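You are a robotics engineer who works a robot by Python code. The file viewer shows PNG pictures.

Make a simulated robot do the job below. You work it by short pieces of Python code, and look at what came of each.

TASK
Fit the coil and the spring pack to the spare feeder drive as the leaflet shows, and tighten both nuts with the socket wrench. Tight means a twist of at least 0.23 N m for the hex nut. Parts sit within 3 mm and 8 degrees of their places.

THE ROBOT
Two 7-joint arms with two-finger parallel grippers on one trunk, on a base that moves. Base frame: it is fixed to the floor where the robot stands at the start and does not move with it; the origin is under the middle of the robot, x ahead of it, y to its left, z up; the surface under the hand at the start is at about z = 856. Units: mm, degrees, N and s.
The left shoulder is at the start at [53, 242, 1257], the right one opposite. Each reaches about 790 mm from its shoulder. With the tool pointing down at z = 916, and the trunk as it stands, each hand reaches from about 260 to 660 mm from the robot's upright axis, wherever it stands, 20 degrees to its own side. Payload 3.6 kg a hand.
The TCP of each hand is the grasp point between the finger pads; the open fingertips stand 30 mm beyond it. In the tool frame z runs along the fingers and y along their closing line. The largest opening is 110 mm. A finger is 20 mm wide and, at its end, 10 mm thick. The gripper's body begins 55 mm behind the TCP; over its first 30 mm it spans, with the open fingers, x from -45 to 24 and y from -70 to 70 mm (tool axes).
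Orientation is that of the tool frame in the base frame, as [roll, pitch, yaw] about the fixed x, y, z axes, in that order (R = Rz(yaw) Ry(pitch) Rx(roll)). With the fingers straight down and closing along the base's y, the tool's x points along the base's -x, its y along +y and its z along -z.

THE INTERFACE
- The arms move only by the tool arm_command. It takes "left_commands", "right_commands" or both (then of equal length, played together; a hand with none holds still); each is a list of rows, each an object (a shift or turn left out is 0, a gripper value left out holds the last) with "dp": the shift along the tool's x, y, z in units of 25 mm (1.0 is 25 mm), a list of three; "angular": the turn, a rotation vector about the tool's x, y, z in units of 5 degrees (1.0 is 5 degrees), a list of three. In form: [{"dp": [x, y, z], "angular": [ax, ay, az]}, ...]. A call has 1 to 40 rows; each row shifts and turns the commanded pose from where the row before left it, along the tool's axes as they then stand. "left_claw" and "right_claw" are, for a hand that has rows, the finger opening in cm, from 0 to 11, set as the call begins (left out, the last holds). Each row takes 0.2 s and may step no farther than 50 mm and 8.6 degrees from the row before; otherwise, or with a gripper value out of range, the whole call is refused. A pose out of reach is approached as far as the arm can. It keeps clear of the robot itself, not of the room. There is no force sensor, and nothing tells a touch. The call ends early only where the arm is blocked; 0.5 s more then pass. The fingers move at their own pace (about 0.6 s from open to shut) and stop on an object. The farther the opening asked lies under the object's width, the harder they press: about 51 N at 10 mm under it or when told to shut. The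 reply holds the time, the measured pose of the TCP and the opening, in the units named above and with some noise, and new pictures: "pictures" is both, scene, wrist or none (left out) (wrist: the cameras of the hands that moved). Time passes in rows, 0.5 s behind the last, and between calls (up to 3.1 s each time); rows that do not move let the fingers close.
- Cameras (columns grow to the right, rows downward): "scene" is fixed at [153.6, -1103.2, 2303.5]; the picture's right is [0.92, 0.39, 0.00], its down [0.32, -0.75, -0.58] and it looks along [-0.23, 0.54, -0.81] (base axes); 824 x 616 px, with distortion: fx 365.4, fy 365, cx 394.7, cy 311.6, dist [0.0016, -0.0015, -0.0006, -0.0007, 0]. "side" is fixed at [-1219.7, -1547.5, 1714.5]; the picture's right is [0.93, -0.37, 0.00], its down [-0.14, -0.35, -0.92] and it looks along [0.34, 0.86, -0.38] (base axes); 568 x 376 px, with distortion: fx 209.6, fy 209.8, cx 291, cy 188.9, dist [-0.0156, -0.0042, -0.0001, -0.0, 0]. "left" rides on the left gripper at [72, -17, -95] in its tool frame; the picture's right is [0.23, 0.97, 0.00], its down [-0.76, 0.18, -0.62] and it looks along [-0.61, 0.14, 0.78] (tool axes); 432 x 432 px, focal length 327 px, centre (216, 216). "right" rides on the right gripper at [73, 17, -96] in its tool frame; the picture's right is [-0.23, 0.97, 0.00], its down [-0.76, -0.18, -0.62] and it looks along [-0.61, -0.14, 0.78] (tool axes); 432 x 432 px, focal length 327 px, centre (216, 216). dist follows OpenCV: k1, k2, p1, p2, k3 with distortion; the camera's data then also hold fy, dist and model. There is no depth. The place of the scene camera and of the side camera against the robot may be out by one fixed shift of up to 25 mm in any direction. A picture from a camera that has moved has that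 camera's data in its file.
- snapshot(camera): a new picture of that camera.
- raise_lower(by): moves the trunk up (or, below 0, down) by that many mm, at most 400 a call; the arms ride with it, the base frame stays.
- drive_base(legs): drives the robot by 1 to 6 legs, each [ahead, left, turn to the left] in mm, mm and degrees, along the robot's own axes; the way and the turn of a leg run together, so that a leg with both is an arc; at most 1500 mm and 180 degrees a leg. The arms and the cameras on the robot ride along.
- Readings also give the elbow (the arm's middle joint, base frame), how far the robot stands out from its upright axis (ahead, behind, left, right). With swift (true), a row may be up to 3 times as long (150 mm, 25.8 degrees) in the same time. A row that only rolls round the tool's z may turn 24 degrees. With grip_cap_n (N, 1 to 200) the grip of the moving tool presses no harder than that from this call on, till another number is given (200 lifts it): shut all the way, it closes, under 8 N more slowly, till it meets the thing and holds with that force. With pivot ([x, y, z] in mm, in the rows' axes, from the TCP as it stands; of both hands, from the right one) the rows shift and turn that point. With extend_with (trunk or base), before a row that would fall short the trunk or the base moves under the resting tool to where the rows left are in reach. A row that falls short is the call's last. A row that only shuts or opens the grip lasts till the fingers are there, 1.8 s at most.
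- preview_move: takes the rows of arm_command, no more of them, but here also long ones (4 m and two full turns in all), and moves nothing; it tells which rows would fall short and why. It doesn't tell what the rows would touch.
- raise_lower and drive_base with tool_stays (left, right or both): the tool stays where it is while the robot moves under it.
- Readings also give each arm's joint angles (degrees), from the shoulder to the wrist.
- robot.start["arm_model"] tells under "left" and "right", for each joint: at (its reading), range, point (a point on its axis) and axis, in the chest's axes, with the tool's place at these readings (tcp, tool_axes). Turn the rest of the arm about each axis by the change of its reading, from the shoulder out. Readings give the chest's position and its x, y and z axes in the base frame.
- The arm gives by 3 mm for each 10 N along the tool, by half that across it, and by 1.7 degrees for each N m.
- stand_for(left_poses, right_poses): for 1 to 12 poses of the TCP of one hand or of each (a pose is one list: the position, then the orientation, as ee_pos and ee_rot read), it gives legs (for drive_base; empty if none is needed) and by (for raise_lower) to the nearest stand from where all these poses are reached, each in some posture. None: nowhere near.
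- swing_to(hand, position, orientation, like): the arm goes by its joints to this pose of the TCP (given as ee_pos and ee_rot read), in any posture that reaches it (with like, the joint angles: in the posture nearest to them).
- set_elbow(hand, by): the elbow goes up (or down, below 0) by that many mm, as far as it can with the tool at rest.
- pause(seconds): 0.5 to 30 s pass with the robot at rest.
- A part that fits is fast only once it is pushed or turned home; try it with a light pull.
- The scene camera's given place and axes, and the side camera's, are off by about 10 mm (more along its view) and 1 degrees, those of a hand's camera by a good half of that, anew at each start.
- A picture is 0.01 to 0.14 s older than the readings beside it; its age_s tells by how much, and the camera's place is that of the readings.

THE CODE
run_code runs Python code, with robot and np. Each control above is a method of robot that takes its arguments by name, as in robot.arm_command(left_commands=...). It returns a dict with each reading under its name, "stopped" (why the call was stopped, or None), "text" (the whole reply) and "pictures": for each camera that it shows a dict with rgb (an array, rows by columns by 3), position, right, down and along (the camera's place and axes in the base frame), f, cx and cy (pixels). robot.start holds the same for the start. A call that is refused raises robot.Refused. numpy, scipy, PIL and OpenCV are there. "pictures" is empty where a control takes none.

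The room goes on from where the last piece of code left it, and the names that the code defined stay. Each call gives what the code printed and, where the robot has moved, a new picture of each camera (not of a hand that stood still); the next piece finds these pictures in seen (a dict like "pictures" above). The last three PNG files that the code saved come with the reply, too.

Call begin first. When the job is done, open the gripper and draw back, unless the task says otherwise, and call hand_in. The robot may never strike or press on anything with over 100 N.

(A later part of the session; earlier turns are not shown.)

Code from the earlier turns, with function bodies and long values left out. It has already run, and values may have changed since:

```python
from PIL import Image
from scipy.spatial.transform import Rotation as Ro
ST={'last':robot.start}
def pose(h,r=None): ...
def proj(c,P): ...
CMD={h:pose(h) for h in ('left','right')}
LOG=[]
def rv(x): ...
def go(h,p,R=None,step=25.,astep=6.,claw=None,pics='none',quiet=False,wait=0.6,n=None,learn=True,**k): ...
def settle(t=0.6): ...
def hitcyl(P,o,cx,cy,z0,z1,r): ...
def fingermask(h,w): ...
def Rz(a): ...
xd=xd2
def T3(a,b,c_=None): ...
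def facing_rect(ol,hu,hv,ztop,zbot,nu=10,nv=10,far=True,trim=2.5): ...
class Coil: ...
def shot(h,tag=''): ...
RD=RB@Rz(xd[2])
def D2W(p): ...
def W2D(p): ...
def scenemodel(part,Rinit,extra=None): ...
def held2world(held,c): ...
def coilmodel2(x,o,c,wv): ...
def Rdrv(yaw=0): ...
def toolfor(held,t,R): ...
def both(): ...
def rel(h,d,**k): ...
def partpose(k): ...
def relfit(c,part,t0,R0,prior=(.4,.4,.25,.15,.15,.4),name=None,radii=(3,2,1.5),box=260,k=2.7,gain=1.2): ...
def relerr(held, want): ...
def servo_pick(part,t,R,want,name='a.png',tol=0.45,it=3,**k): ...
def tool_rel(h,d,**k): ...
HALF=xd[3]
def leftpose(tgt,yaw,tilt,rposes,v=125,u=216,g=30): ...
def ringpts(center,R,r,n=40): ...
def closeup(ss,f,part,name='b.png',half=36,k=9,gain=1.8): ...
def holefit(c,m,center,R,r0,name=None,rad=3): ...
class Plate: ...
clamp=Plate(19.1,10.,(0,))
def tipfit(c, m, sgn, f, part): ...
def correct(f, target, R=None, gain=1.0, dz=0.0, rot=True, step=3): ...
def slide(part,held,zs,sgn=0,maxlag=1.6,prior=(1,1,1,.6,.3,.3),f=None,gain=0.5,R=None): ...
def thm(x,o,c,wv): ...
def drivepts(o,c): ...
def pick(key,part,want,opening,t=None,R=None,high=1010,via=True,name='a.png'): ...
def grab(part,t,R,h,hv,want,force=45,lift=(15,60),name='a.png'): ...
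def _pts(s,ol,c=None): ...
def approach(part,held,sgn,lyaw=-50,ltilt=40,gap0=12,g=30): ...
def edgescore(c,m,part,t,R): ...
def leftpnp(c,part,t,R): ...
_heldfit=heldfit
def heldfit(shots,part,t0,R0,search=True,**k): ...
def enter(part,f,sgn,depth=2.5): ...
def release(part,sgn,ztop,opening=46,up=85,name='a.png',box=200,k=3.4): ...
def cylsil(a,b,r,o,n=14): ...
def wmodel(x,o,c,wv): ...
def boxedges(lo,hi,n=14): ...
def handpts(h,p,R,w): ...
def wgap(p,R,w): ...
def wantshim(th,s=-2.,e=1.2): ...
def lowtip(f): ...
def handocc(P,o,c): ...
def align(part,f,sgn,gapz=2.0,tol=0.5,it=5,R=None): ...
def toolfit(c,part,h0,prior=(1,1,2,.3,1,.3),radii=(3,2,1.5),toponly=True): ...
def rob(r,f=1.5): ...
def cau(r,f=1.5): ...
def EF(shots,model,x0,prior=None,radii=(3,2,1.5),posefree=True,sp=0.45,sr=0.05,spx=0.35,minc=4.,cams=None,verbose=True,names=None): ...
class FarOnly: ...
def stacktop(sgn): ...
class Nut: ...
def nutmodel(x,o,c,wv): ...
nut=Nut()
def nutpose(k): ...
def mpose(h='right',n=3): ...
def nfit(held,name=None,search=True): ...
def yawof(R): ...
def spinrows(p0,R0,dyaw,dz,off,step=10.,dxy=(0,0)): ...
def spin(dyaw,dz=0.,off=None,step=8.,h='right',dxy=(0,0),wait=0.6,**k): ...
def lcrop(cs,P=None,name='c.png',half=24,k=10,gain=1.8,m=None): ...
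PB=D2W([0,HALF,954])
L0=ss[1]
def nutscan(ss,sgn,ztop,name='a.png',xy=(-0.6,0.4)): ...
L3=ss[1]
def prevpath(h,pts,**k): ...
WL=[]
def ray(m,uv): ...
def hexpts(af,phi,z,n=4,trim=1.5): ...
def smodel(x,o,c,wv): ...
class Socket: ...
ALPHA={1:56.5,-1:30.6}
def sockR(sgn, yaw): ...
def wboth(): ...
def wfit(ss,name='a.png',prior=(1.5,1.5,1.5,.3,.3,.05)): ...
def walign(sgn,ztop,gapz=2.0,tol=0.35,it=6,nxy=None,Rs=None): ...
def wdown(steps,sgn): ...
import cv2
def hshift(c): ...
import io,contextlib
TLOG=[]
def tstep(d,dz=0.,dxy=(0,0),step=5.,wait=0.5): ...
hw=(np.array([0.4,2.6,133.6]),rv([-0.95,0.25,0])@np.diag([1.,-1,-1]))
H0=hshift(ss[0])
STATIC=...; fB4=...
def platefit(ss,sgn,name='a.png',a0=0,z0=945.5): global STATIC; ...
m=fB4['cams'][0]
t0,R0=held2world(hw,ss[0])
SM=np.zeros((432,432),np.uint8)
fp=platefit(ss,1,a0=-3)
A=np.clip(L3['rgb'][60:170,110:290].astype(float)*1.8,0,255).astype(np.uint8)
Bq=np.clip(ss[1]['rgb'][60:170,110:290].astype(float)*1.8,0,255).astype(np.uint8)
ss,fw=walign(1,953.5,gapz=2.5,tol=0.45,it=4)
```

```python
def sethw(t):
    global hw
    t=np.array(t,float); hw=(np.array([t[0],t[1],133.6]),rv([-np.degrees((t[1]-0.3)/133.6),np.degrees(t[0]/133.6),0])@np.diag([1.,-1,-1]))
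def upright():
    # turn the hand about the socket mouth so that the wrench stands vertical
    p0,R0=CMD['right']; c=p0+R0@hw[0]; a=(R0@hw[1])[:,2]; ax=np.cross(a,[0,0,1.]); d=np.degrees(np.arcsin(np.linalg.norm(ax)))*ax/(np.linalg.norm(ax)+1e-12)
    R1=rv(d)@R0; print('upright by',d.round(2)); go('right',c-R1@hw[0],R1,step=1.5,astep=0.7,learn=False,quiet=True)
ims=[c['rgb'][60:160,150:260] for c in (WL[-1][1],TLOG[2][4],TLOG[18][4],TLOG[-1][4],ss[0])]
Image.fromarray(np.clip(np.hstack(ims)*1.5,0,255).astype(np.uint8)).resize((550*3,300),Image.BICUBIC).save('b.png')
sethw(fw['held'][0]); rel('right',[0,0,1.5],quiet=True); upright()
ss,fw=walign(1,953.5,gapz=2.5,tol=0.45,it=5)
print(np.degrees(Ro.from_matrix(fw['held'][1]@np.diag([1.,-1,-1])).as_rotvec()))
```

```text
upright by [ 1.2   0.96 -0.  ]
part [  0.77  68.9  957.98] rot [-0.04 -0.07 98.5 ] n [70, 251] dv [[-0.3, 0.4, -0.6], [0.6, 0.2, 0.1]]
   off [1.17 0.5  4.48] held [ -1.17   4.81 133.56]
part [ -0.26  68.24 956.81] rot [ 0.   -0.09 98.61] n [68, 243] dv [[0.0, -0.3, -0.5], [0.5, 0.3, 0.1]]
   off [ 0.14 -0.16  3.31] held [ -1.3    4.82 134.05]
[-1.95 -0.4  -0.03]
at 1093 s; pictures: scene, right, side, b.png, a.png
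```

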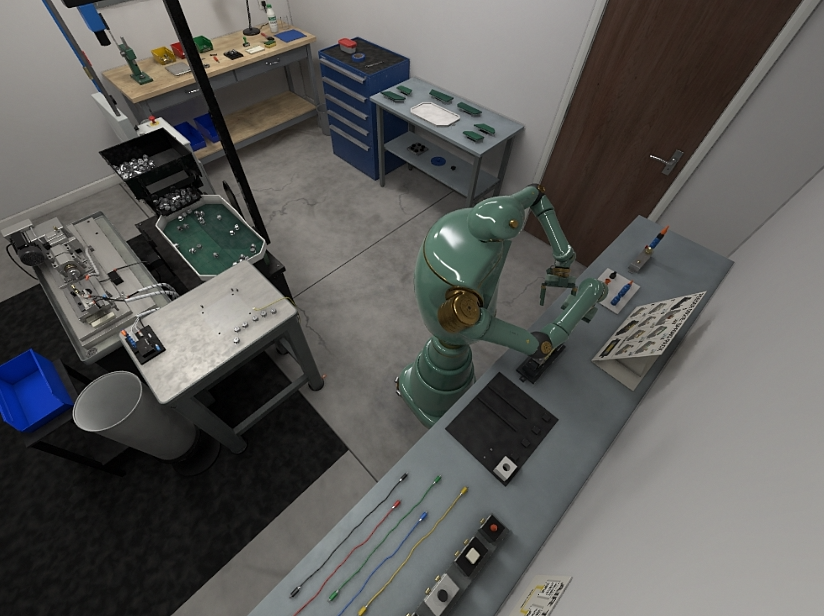

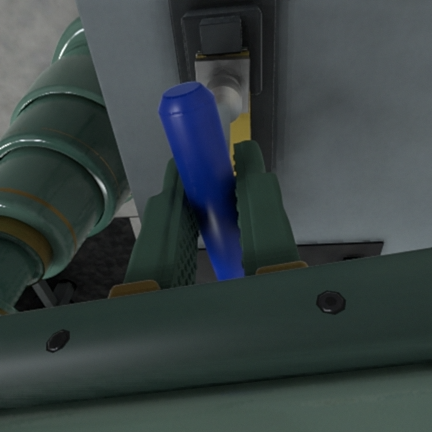

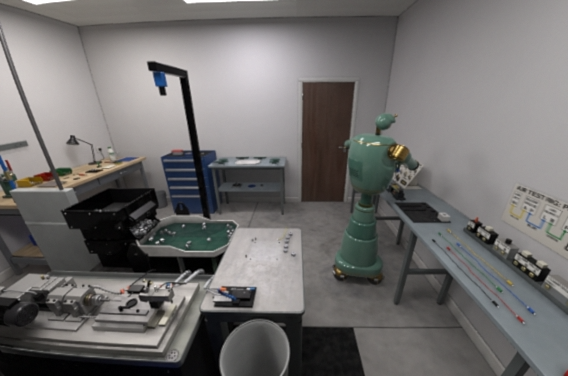

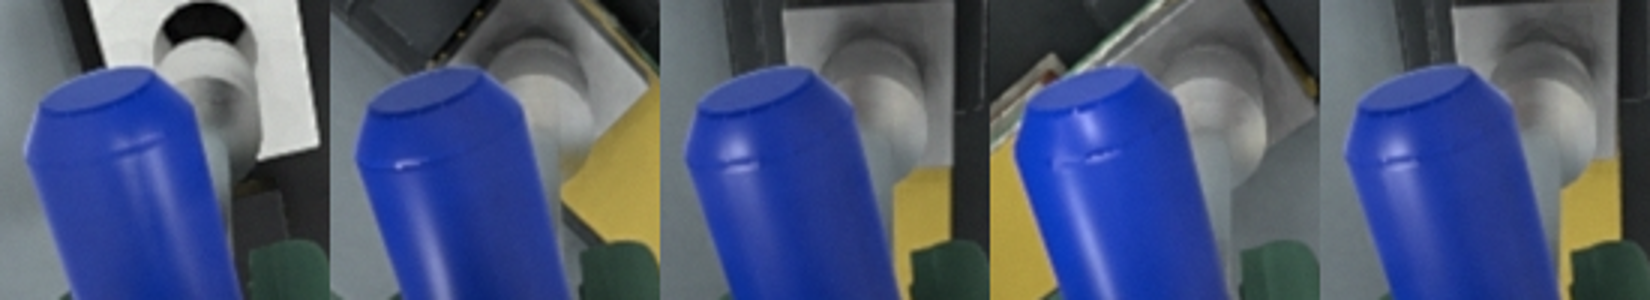

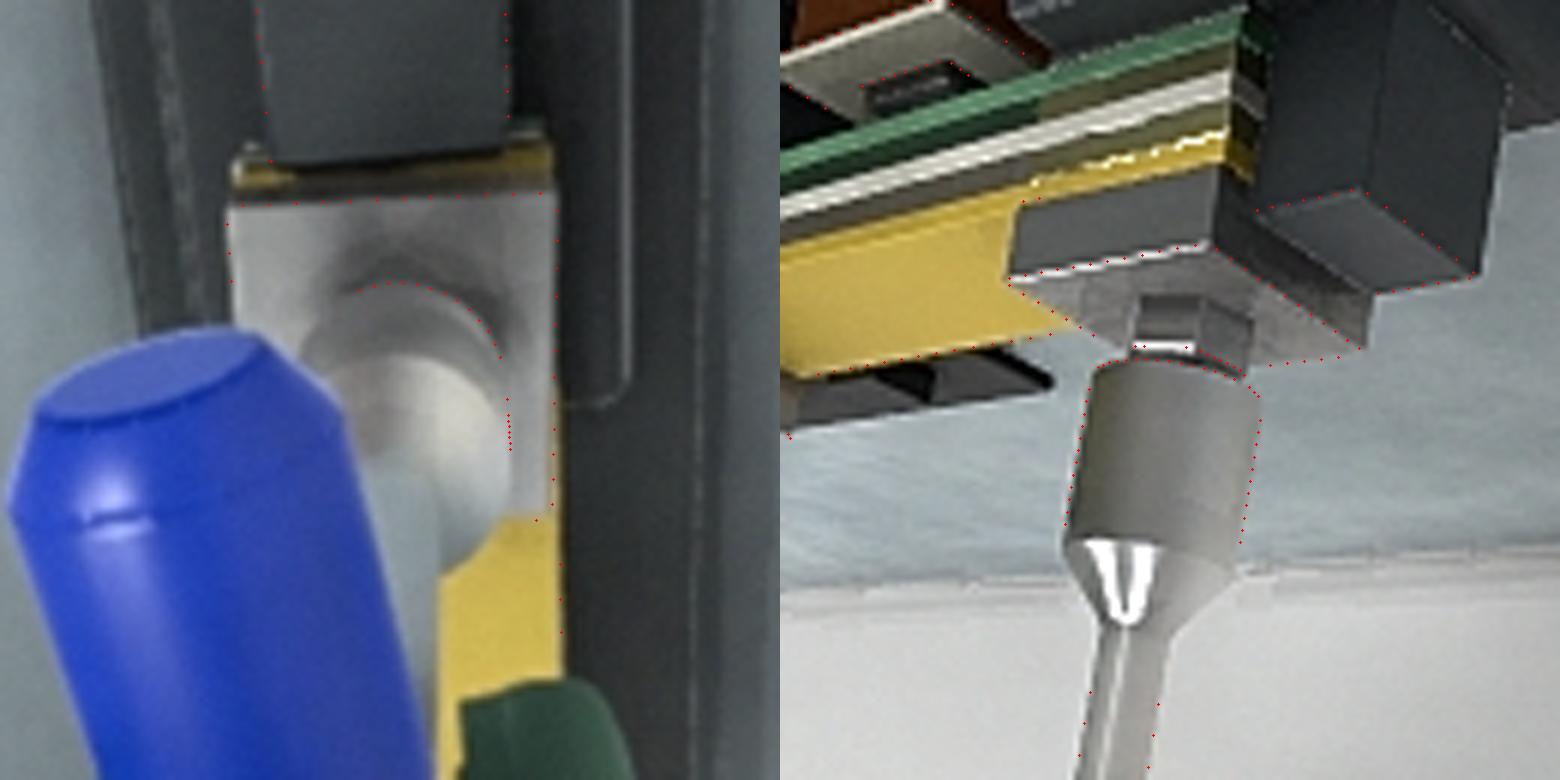

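```python
ss,fw,Ls=wdown([2,1.5,1.5,1.5,1.5,1.3],1)
lcrop(Ls,P=D2W([0,HALF,957]),half=26,k=5)
```

```text
part [  0.11  68.74 955.06] rot [-0.01 -0.11 98.55] n [72, 234] dv [[-0.5, 0.2, -0.3], [0.5, 0.4, 0.4]]
  >>> cmd mouth [  1.61  69.01 950.74] meas [  1.2   68.65 956.02] seen [  0.11  68.74 955.06]
part [  0.13  68.83 953.15] rot [ 0.06 -0.06 98.54] n [71, 235] dv [[-1.0, -0.9, 0.0], [0.5, 0.5, 0.2]]
  >>> cmd mouth [  1.61  69.01 949.24] meas [  0.59  70.13 953.52] seen [  0.13  68.83 953.15]
part [ -0.32  68.6  952.3 ] rot [-0.07 -0.12 98.55] n [74, 234] dv [[-1.4, -0.1, -0.7], [0.5, 0.3, 0.3]]
  >>> cmd mouth [  1.61  69.01 947.74] meas [  0.49  69.38 953.72] seen [ -0.32  68.6  952.3 ]
part [ -0.37  68.47 949.92] rot [ 0.08  0.12 98.61] n [71, 228] dv [[-1.5, 0.1, -0.5], [0.5, 0.2, 0.2]]
  >>> cmd mouth [  1.61  69.01 946.24] meas [  1.38  68.73 950.42] seen [ -0.37  68.47 949.92]
part [ -0.5   68.47 948.87] rot [ 0.18  0.05 98.62] n [72, 232] dv [[-0.6, -0.0, -0.4], [0.5, 0.2, 0.2]]
  >>> cmd mouth [  1.61  69.01 944.74] meas [  0.12  68.85 950.22] seen [ -0.5   68.47 948.87]
part [ -0.46  68.38 947.5 ] rot [ 0.31 -0.   98.6 ] n [73, 227] dv [[-0.7, 0.2, -0.2], [0.4, 0.1, 0.2]]
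  >>> cmd mouth [  1.61  69.01 943.44] meas [  0.81  68.48 947.72] seen [ -0.46  68.38 947.5 ]
at 1100 s; pictures: scene, right, side, a.png, c.png
```

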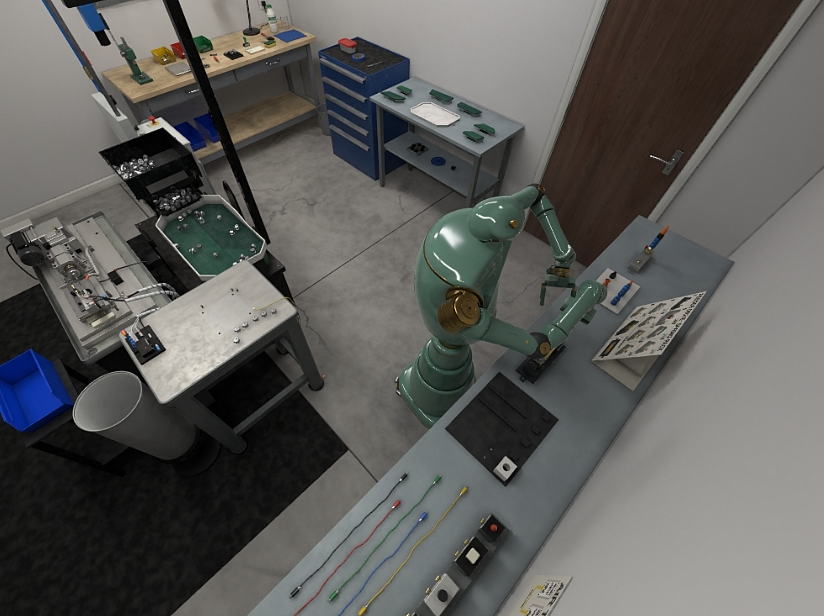

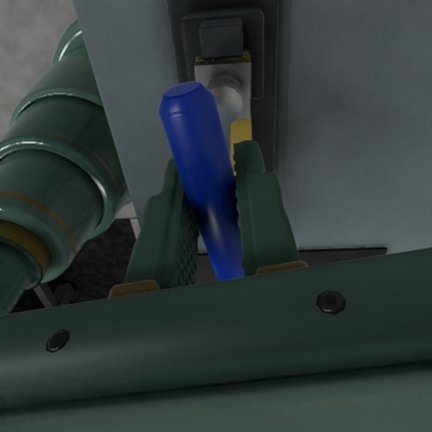

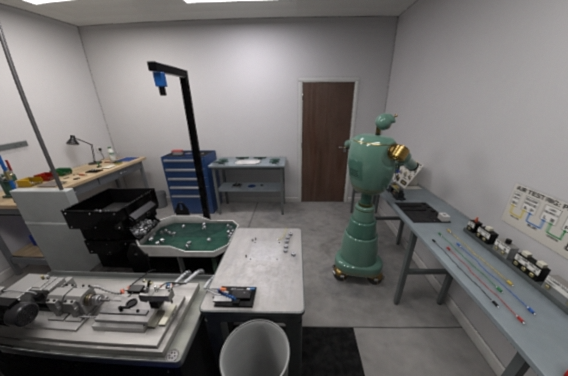

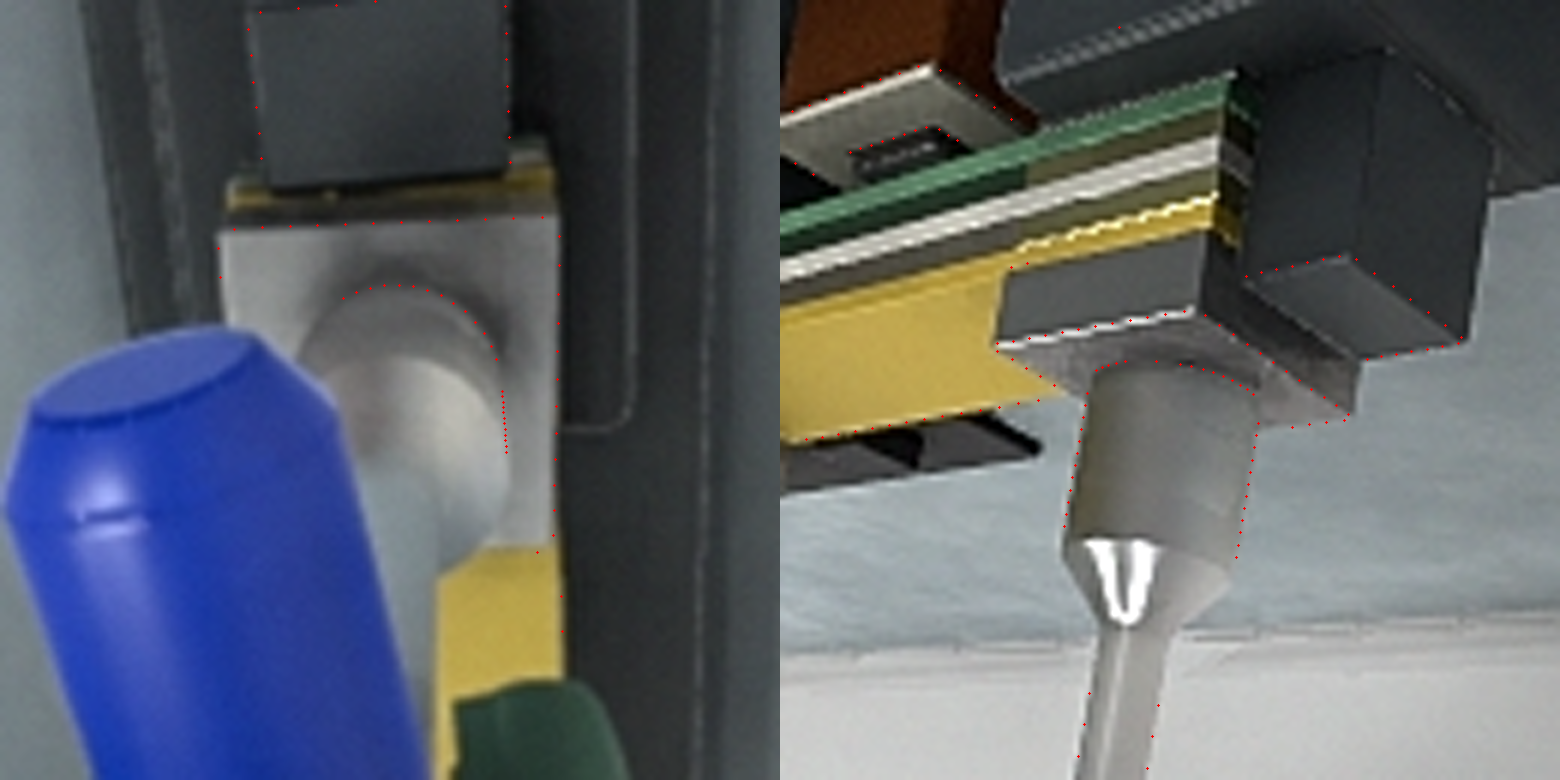

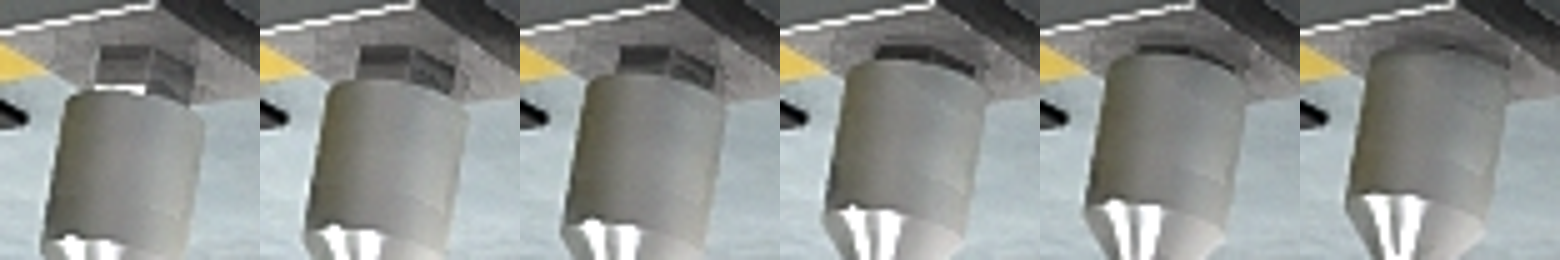

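```python
BASE=np.array([((t[0]+30)%360-30,t[1],t[2]+H0) for t in TLOG[15:]]); BASE=BASE[np.argsort(BASE[:,0])]
def hbase(y): return np.interp((y+30)%360-30,BASE[:,0],BASE[:,2])
print('unloaded now',hshift(ss[0])-hbase(yawof(CMD['right'][1])),'mean lag unloaded',BASE[:,1].mean())
def tight(n,d,lagmax,hmax,dxy=(0,0)):
    Ls=[]
    for i in range(n):
        with contextlib.redirect_stdout(io.StringIO()) as o: lag,hs,w=tstep(-d,dxy=dxy,step=3.)
        if not ST['ok']: print(o.getvalue())
        y=yawof(CMD['right'][1]); dh=hs+H0-hbase(y); pm,Rm=pose('right')
        print('yaw %.1f lag %.2f dh %.2f w %.1f'%(y,lag,dh,w),W2D(pm+Rm@hw[0]).round(1),ST['last']['right_joint angles'][6])
        if not ST['ok'] or lag>lagmax or abs(dh)>hmax or w>18.6: break
tight(20,4,0.9,1.8,dxy=(-0.02,-0.03))
ss=wboth(); fw=wfit(ss)
```

```text
unloaded now 0.18264780754600451 mean lag unloaded 0.3944169791008037
yaw -85.6 lag 0.67 dh 0.16 w 17.6 [  1.1  68.8 947.3] -135.4
yaw -89.6 lag 0.57 dh 0.07 w 17.6 [  1.   68.6 947.3] -131.3
yaw -93.6 lag 0.36 dh -0.00 w 17.6 [  1.1  68.6 947.2] -127.3
yaw -97.6 lag 0.37 dh -0.03 w 17.6 [  0.4  69.2 947.4] -123.5
yaw -101.6 lag 0.66 dh 0.01 w 17.6 [  0.3  69.1 947.5] -119.6
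yaw -105.6 lag 0.56 dh 0.06 w 17.6 [ -1.2  69.5 947.3] -115.7
yaw -109.6 lag 0.56 dh 0.03 w 17.6 [ -0.8  69.9 947.2] -111.7
yaw -113.6 lag 0.56 dh -0.02 w 17.6 [ -1.4  69.8 947.2] -107.8
yaw -117.6 lag 0.47 dh -0.08 w 17.6 [ -1.3  68.3 947.1] -103.7
yaw -121.6 lag 0.37 dh -0.08 w 17.6 [ -1.3  68.4 947.1] -100.0
yaw -125.6 lag 0.67 dh -0.09 w 17.6 [ -1.5  69.2 946.3] -96.3
yaw -129.6 lag 0.47 dh -0.12 w 17.6 [ -1.2  69.1 946.2] -92.3
yaw -133.6 lag 0.56 dh -0.13 w 17.6 [ -1.1  69.  946.2] -88.0
yaw -137.6 lag 0.56 dh -0.15 w 17.6 [ -1.4  68.9 946.2] -83.9
yaw -141.6 lag 0.57 dh -0.23 w 17.6 [ -1.5  69.  946.2] -80.0
yaw -145.6 lag 0.36 dh -0.22 w 17.6 [ -1.1  69.1 946.2] -75.9
yaw -149.6 lag 0.46 dh -0.23 w 17.6 [ -1.2  68.9 946.2] -72.1
yaw -153.6 lag 0.26 dh -0.27 w 17.6 [ -1.2  69.3 946.2] -68.1
yaw -157.6 lag 0.46 dh -0.30 w 17.6 [ -1.3  68.9 946.1] -64.3
yaw -161.6 lag 0.36 dh -0.33 w 17.6 [ -1.1  69.  946.1] -59.8
part [ -0.64  69.37 947.25] rot [ 0.05  0.17 18.25] n [104, 223] dv [[-0.6, -0.6, -1.2], [0.6, 0.6, 0.5]]
at 1124 s; pictures: scene, right, side, a.png
```

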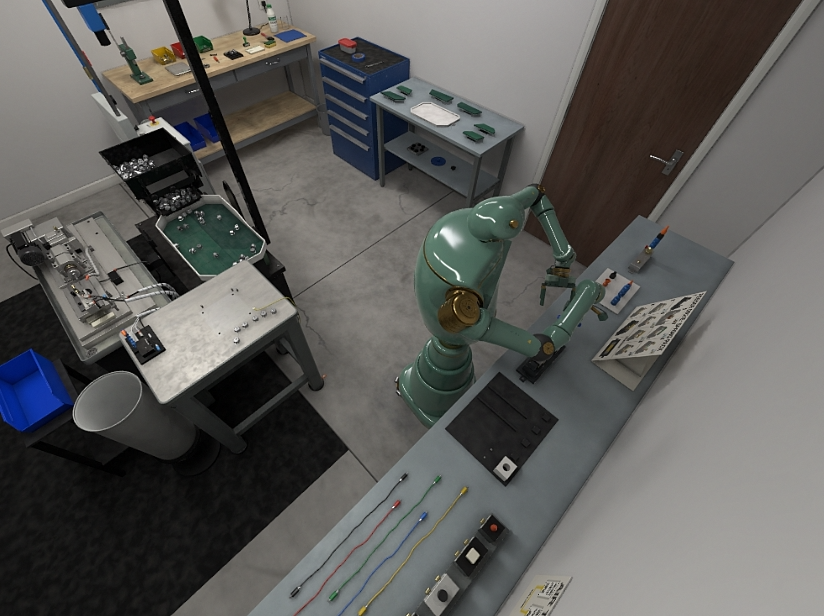

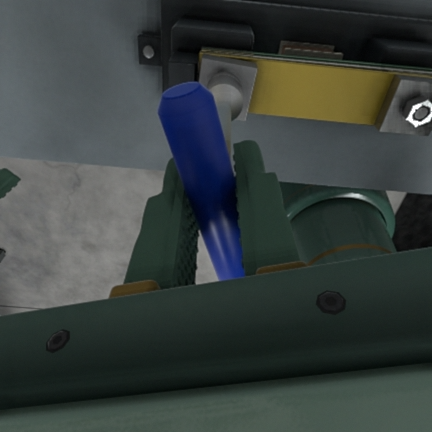

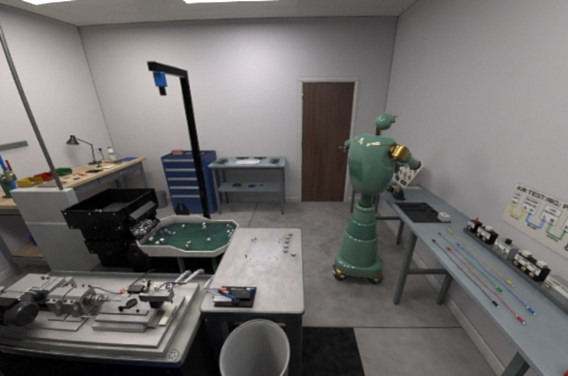

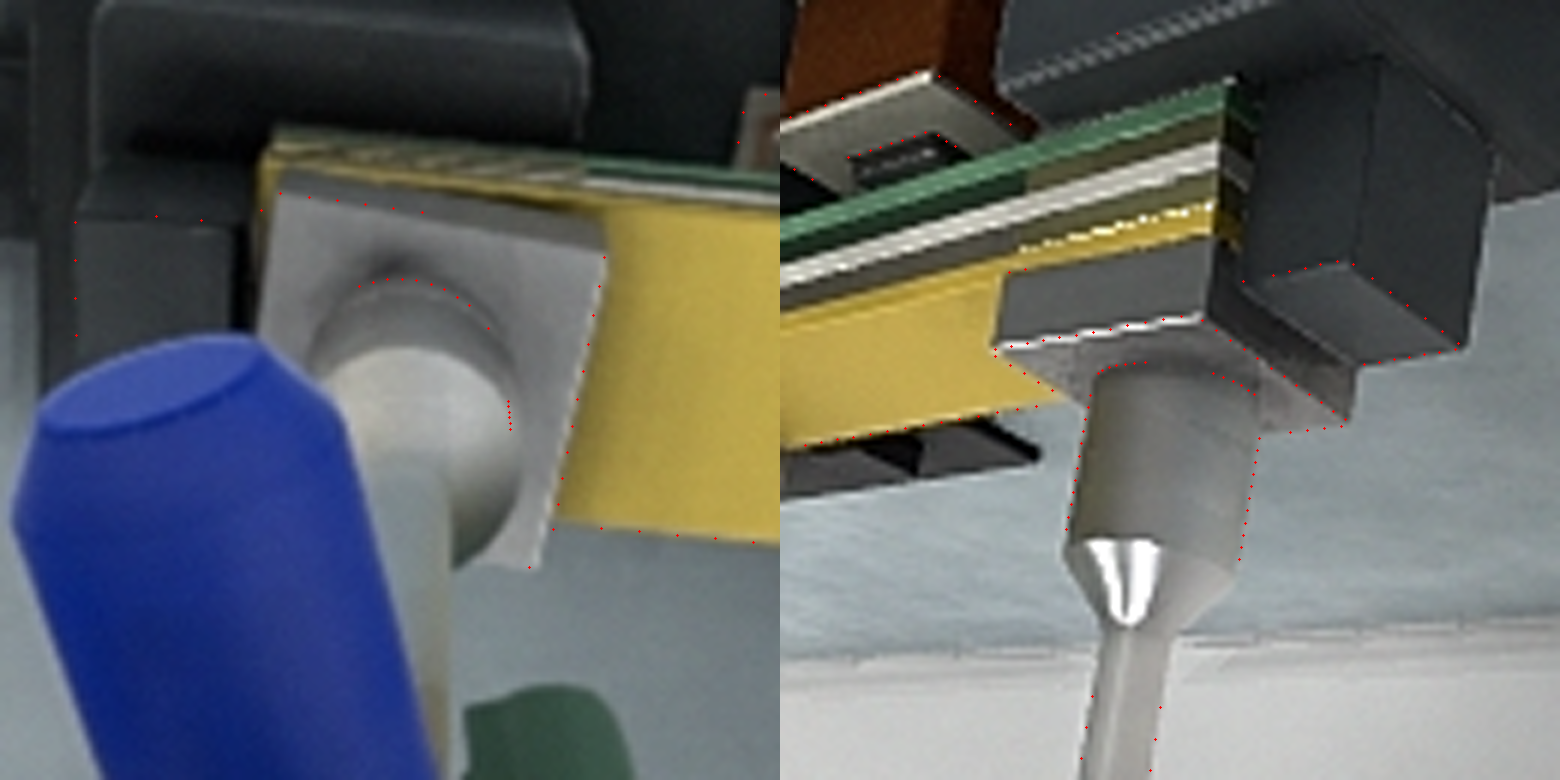

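```python
print(np.round(xd,2))
def sockmask(ss,f):
    for c,m in zip(ss,f['cams']):
        SM=np.zeros((432,432),np.uint8); pts=np.concatenate([proj(m,ringpts(f['t']+f['R'][:,2]*z,f['R'],13.8,24)) for z in (0,24,36)])
        cv2.fillConvexPoly(SM,cv2.convexHull(np.round(pts).astype(np.int32)),1)
        if 'mask' not in c: c['mask']=fingermask(c['h'],c['w'])
        c['mask']=c['mask']|(SM>0)
sockmask(ss,fw)
fp=platefit(ss,1,a0=-4,z0=945.1)
```

```text
[457.21  33.97   0.43  67.88 911.42  19.1    4.68 954.76   4.33 899.11   7.9   10.86 939.06  13.88  89.13 107.51]
part [ -1.36  68.42 945.33] rot [ 0.02  0.01 -4.8 ] n [92, 176] dv [[-0.1, 0.1, 0.4], [0.6, 0.8, 0.0]]
at 1124 s; pictures: a.png
```

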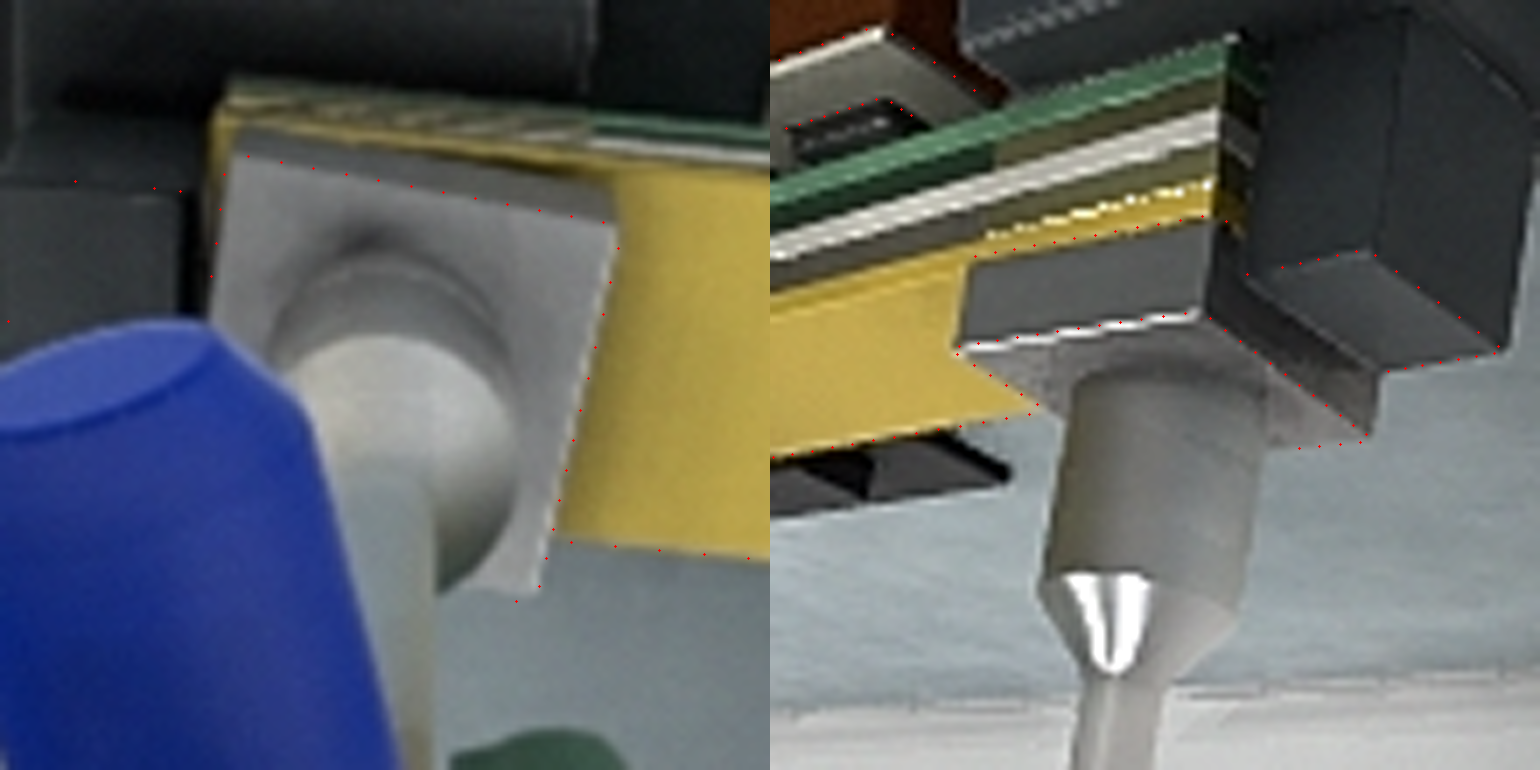

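```python
def pcheck(sgn,name='a.png'):
    i=8 if sgn>0 else 9
    ss=wboth()
    with contextlib.redirect_stdout(io.StringIO()): fw=wfit(ss,name=None)
    sockmask(ss,fw); a0=np.degrees(Ro.from_matrix(RD.T@STATIC[i][2]).as_rotvec())[2]
    fp=platefit(ss,sgn,a0=a0,z0=STATIC[i][1][2],name=name); a=np.degrees(Ro.from_matrix(RD.T@fp['R']).as_rotvec())[2]
    STATIC[i]=(clamp,fp['t'],RD@Rz(a),True); print('   socket',W2D(fw['t']),'held',fw['held'][0]); return ss,fw,fp,a
STATIC[8]=(clamp,fp['t'],RD@Rz(-4.8),True)
for k in range(2):
    tight(5,4,0.9,1.8,dxy=(0.0,-0.04))
    ss,fw,fp,a=pcheck(1)
    if a<-6.3: break
```

```text
yaw -165.6 lag 0.56 dh -0.26 w 17.6 [ -1.2  68.7 946.1] -56.0
yaw -169.6 lag 0.46 dh -0.28 w 17.6 [ -0.9  68.3 946.1] -52.0
yaw -173.6 lag 0.36 dh -0.27 w 17.6 [ -0.6  68.7 946.1] -47.7
yaw -177.6 lag 1.96 dh -3.81 w 18.2 [ -0.9  67.5 946.1] -45.4
part [ -1.19  68.3  945.27] rot [ 0.01 -0.05 -4.98] n [89, 174] dv [[0.1, 1.0, -0.1], [0.5, 0.6, 0.3]]
   socket [ -0.67  69.5  947.09] held [ -0.27   3.94 133.54]
yaw 178.3 lag 1.06 dh nan w 20.1 [ -1.4  67.5 946.1] -40.7
part [ -1.1   68.52 945.26] rot [ 0.04 -0.07 -5.16] n [84, 175] dv [[-0.4, 0.0, -0.1], [0.6, 0.7, 0.3]]
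   socket [ -0.23  68.83 946.83] held [  0.42   4.24 133.46]
at 1130 s; pictures: scene, right, side, a.png
```

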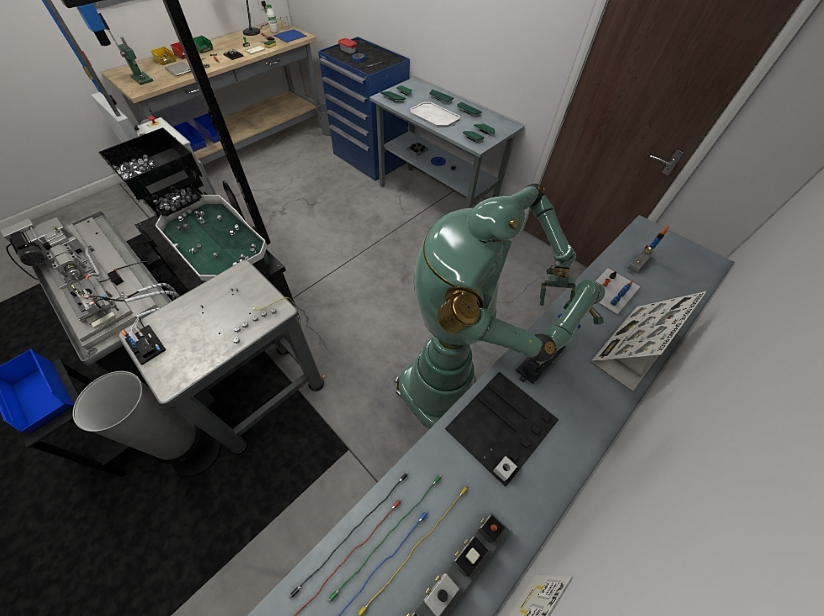

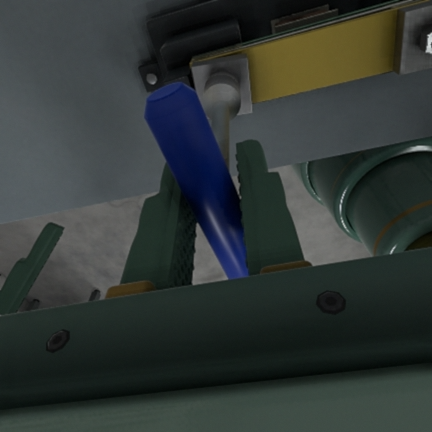

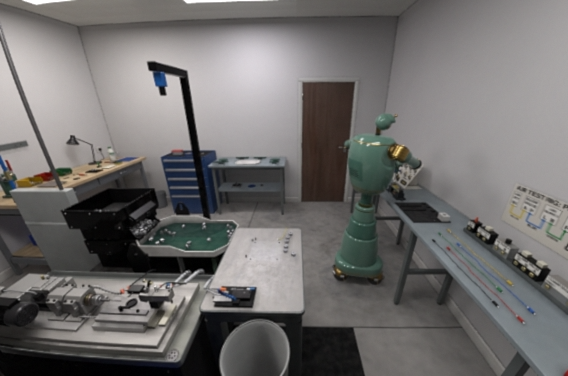

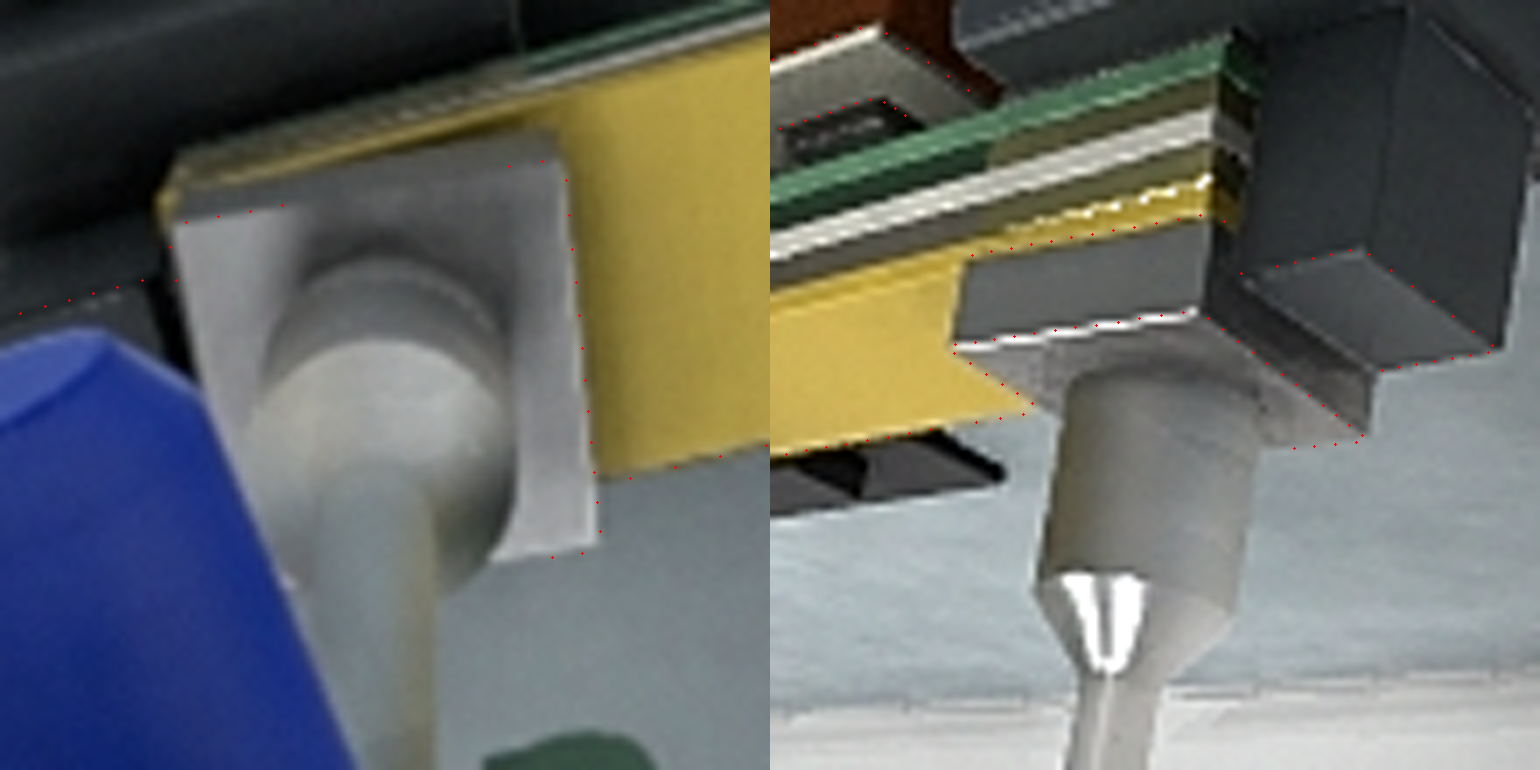

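```python
def ease(n,d):
    for i in range(n):
        with contextlib.redirect_stdout(io.StringIO()) as o: lag,hs,w=tstep(d,step=1.5)
        y=yawof(CMD['right'][1]); print('yaw %.1f lag %.2f dh %.2f w %.1f'%(y,lag,hs+H0-hbase(y),w))
ease(4,1.8)
ease(1,1.5)
ss,fw,fp,a=pcheck(1)
```

```text
yaw -179.8 lag -0.24 dh nan w 19.7
yaw -178.0 lag -0.24 dh nan w 18.9
yaw -176.2 lag -0.34 dh -5.63 w 18.5
yaw -174.4 lag -0.64 dh -2.90 w 17.9
yaw -172.9 lag -1.14 dh -1.20 w 17.7
part [ -1.02  68.41 945.2 ] rot [ 0.11 -0.17 -4.73] n [89, 176] dv [[-0.3, 0.8, 0.4], [0.4, 0.9, 0.1]]
   socket [ -0.24  69.27 946.9 ] held [  0.52   4.52 134.  ]
at 1135 s; pictures: scene, right, side, a.png
```

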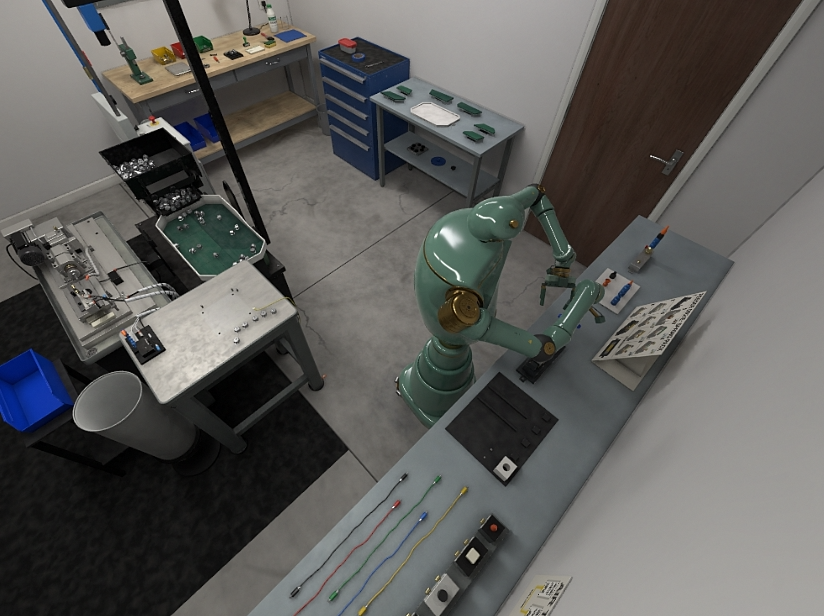

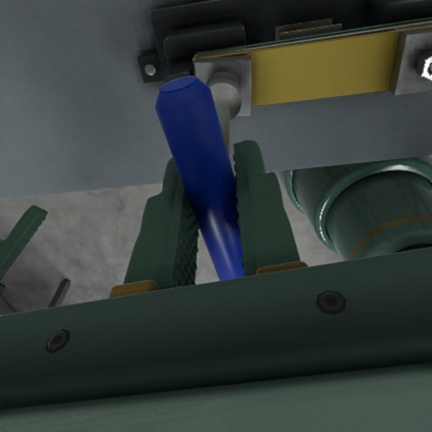

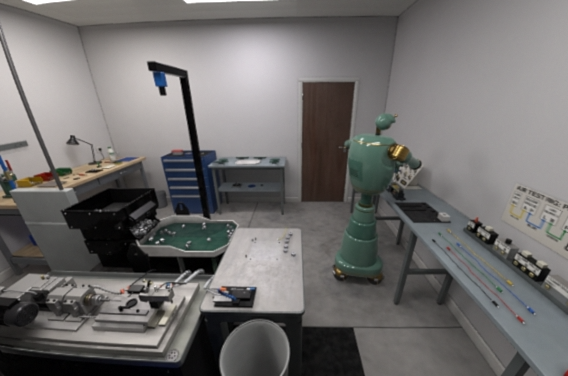

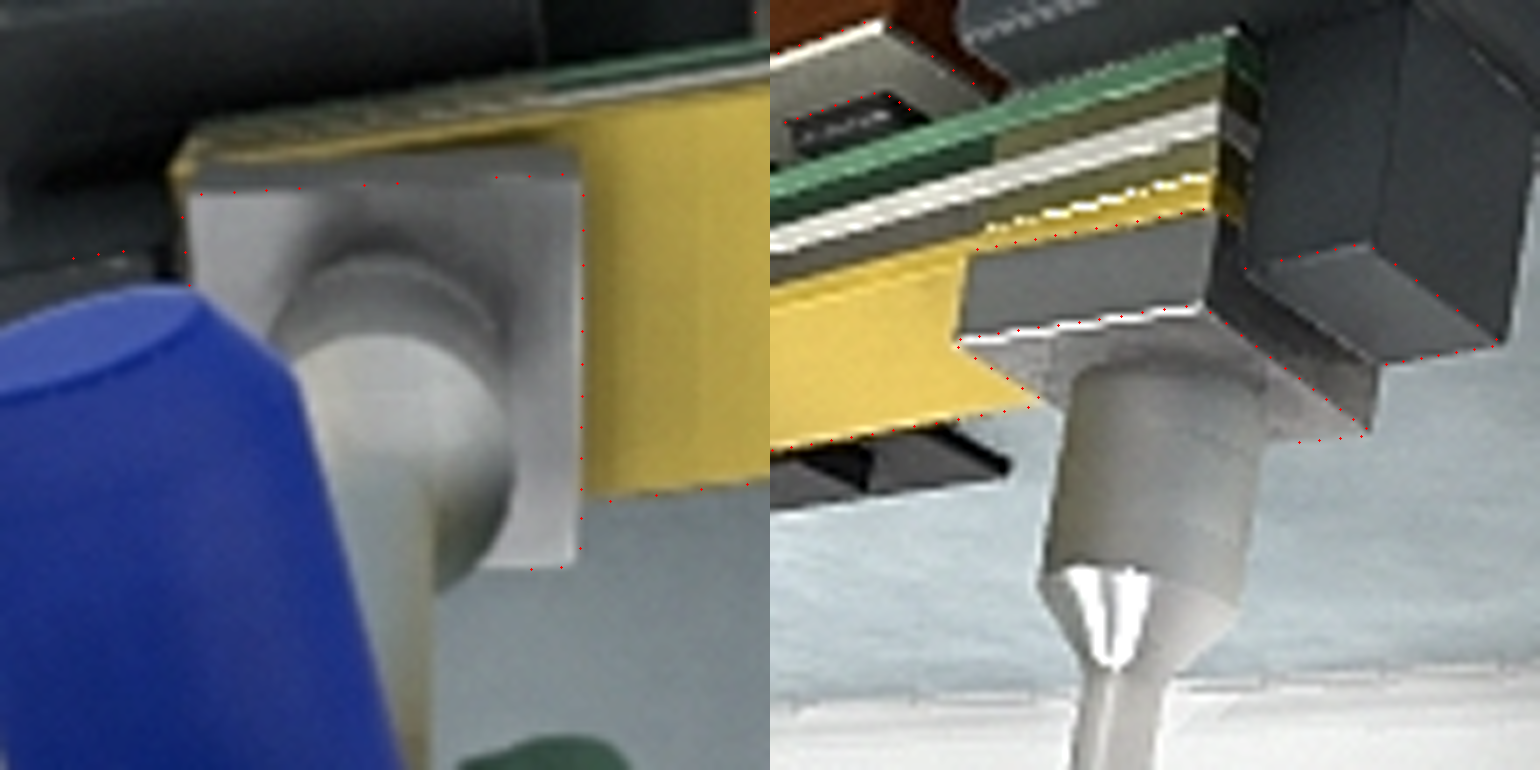

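```python
def state():
    pm,Rm=pose('right'); pc,Rc=CMD['right']; er=np.degrees(Ro.from_matrix(Rm@Rc.T).as_rotvec())
    print('tcp cmd',W2D(pc),'meas',W2D(pm),'mouth cmd',W2D(pc+Rc@hw[0]),'meas',W2D(pm+Rm@hw[0]),'er(drive)',RD.T@er,'yaw cmd %.2f meas %.2f'%(yawof(Rc),yawof(Rm)),'w',ST['last']['right_grip_width'],ST['last']['right_joint angles'])
state(); settle(1.5); state()
ims=[t[4]['rgb'][60:300,130:290] for t in TLOG[-9:]]
Image.fromarray(np.clip(np.hstack(ims)*1.6,0,255).astype(np.uint8)).resize((int(160*9*1.3),int(240*1.3)),Image.BICUBIC).save('b.png')
print([ (round(t[0],1),round(t[1],2)) for t in TLOG[-9:]])
for l in LOG[-3:]: pass
print(ST['last']['text'])
```

```text
tcp cmd [   1.17   68.51 1077.12] meas [  -0.74   68.65 1079.9 ] mouth cmd [  1.21  68.21 943.44] meas [ -1.48  67.71 946.22] er(drive) [-0.28  0.33 -1.14] yaw cmd -172.93 meas -174.08 w 17.7 [65.1, -7.6, -71.0, 73.1, 100.4, -124.3, -46.9]
tcp cmd [   1.17   68.51 1077.12] meas [  -0.74   68.65 1079.9 ] mouth cmd [  1.21  68.21 943.44] meas [ -1.48  67.71 946.22] er(drive) [-0.28  0.33 -1.14] yaw cmd -172.93 meas -174.08 w 17.7 [65.1, -7.6, -70.9, 73.2, 100.4, -124.3, -46.9]
[(np.float64(-169.6), np.float64(0.46)), (np.float64(-173.6), np.float64(0.36)), (np.float64(-177.6), np.float64(1.96)), (np.float64(178.3), np.float64(1.06)), (np.float64(-179.8), np.float64(-0.24)), (np.float64(-178.0), np.float64(-0.24)), (np.float64(-176.2), np.float64(-0.34)), (np.float64(-174.4), np.float64(-0.64)), (np.float64(-172.9), np.float64(-1.14))]
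time_s: 1136.9
left_ee_pos: [408.8, 44.2, 1035.7]
left_ee_rot: [-180.0, 45.1, 107.2]
left_grip_width: 109.9
left_joint angles: [53.6, 72.4, -82.8, 116.0, 110.4, -36.9, -40.1]
left_elbow: [170.3, 349.6, 1286.4]
right_ee_pos: [459.8, -83.7, 1079.9]
right_ee_rot: [-178.4, -0.1, -17.1]
right_grip_width: 17.7
right_joint angles: [65.1, -7.6, -70.9, 73.2, 100.4, -124.3, -46.9]
right_elbow: [349.3, -353.6, 1227.1]
trunk travel left (down, up): [-473.0, 290.0]
robot x, y, heading: [39.7, -182.1, 0.1]
stands out: [512.0, 317.0, 598.0, 301.0]
chest position: [51.9, -180.3, 1358.6]
chest axes: [[0.9993, -0.0019, -0.038], [0.0018, 1.0, -0.0003], [0.038, 0.0003, 0.9993]]
at 1137 s; pictures: scene, side, b.png
```

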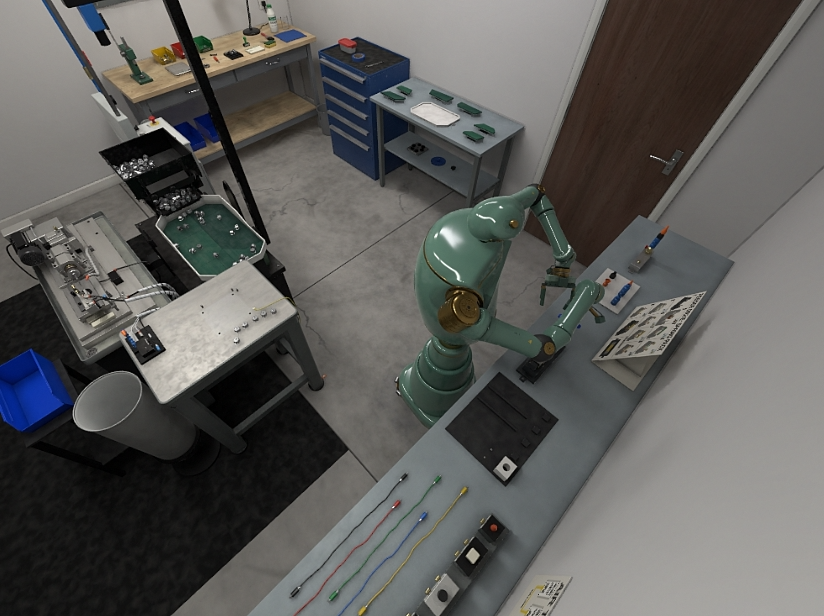

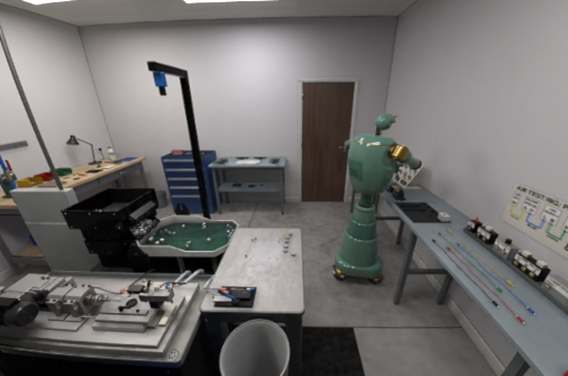

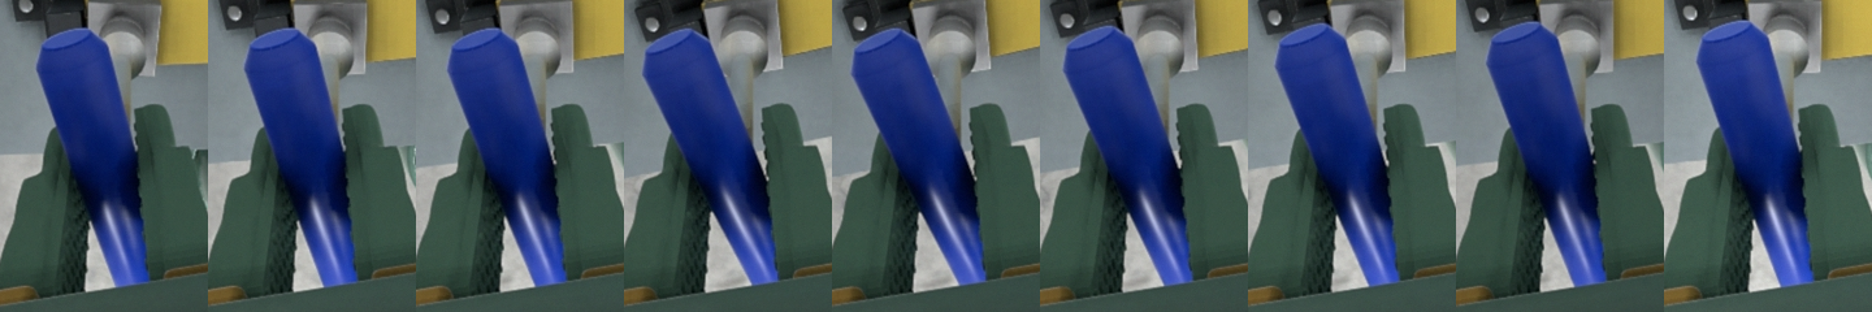

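```python
def fine(n,d,lagmax=None,lagmin=None):
    for i in range(n):
        with contextlib.redirect_stdout(io.StringIO()) as o: lag,hs,w=tstep(d,step=1.0,wait=0.6)
        y=yawof(CMD['right'][1]); dh=hs+H0-hbase(y); print('cmd %.1f meas %.2f lag %.2f dh %.2f w %.1f j7 %.1f'%(y,y+lag,lag,dh,w,ST['last']['right_joint angles'][6]))
        if lagmax is not None and (lag>lagmax or w>18.5): break
        if lagmin is not None and lag<lagmin: break
fine(10,-0.6,lagmax=1.45)
state()
```

```text
cmd -173.5 meas -174.17 lag -0.64 dh -1.11 w 17.7 j7 -47.0
cmd -174.1 meas -174.27 lag -0.14 dh -1.14 w 17.7 j7 -46.7
cmd -174.7 meas -174.57 lag 0.16 dh -1.75 w 17.8 j7 -46.3
cmd -175.3 meas -174.97 lag 0.36 dh -2.30 w 17.9 j7 -46.2
cmd -175.9 meas -175.37 lag 0.56 dh -3.14 w 18.0 j7 -45.8
cmd -176.5 meas -175.97 lag 0.56 dh -4.42 w 18.1 j7 -45.3
cmd -177.1 meas -176.27 lag 0.86 dh -4.77 w 18.1 j7 -45.0
cmd -177.7 meas -176.97 lag 0.76 dh -6.02 w 18.5 j7 -44.1
cmd -178.3 meas -177.67 lag 0.66 dh nan w 19.0 j7 -43.5
tcp cmd [   1.2    68.51 1077.12] meas [  -0.15   69.33 1079.6 ] mouth cmd [  1.21  68.21 943.44] meas [ -1.21  69.13 945.92] er(drive) [0.04 0.46 0.66] yaw cmd -178.33 meas -177.68 w 19.0 [65.3, -7.5, -71.2, 73.1, 100.4, -123.8, -43.5]
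at 1146 s; pictures: scene, right, side
```

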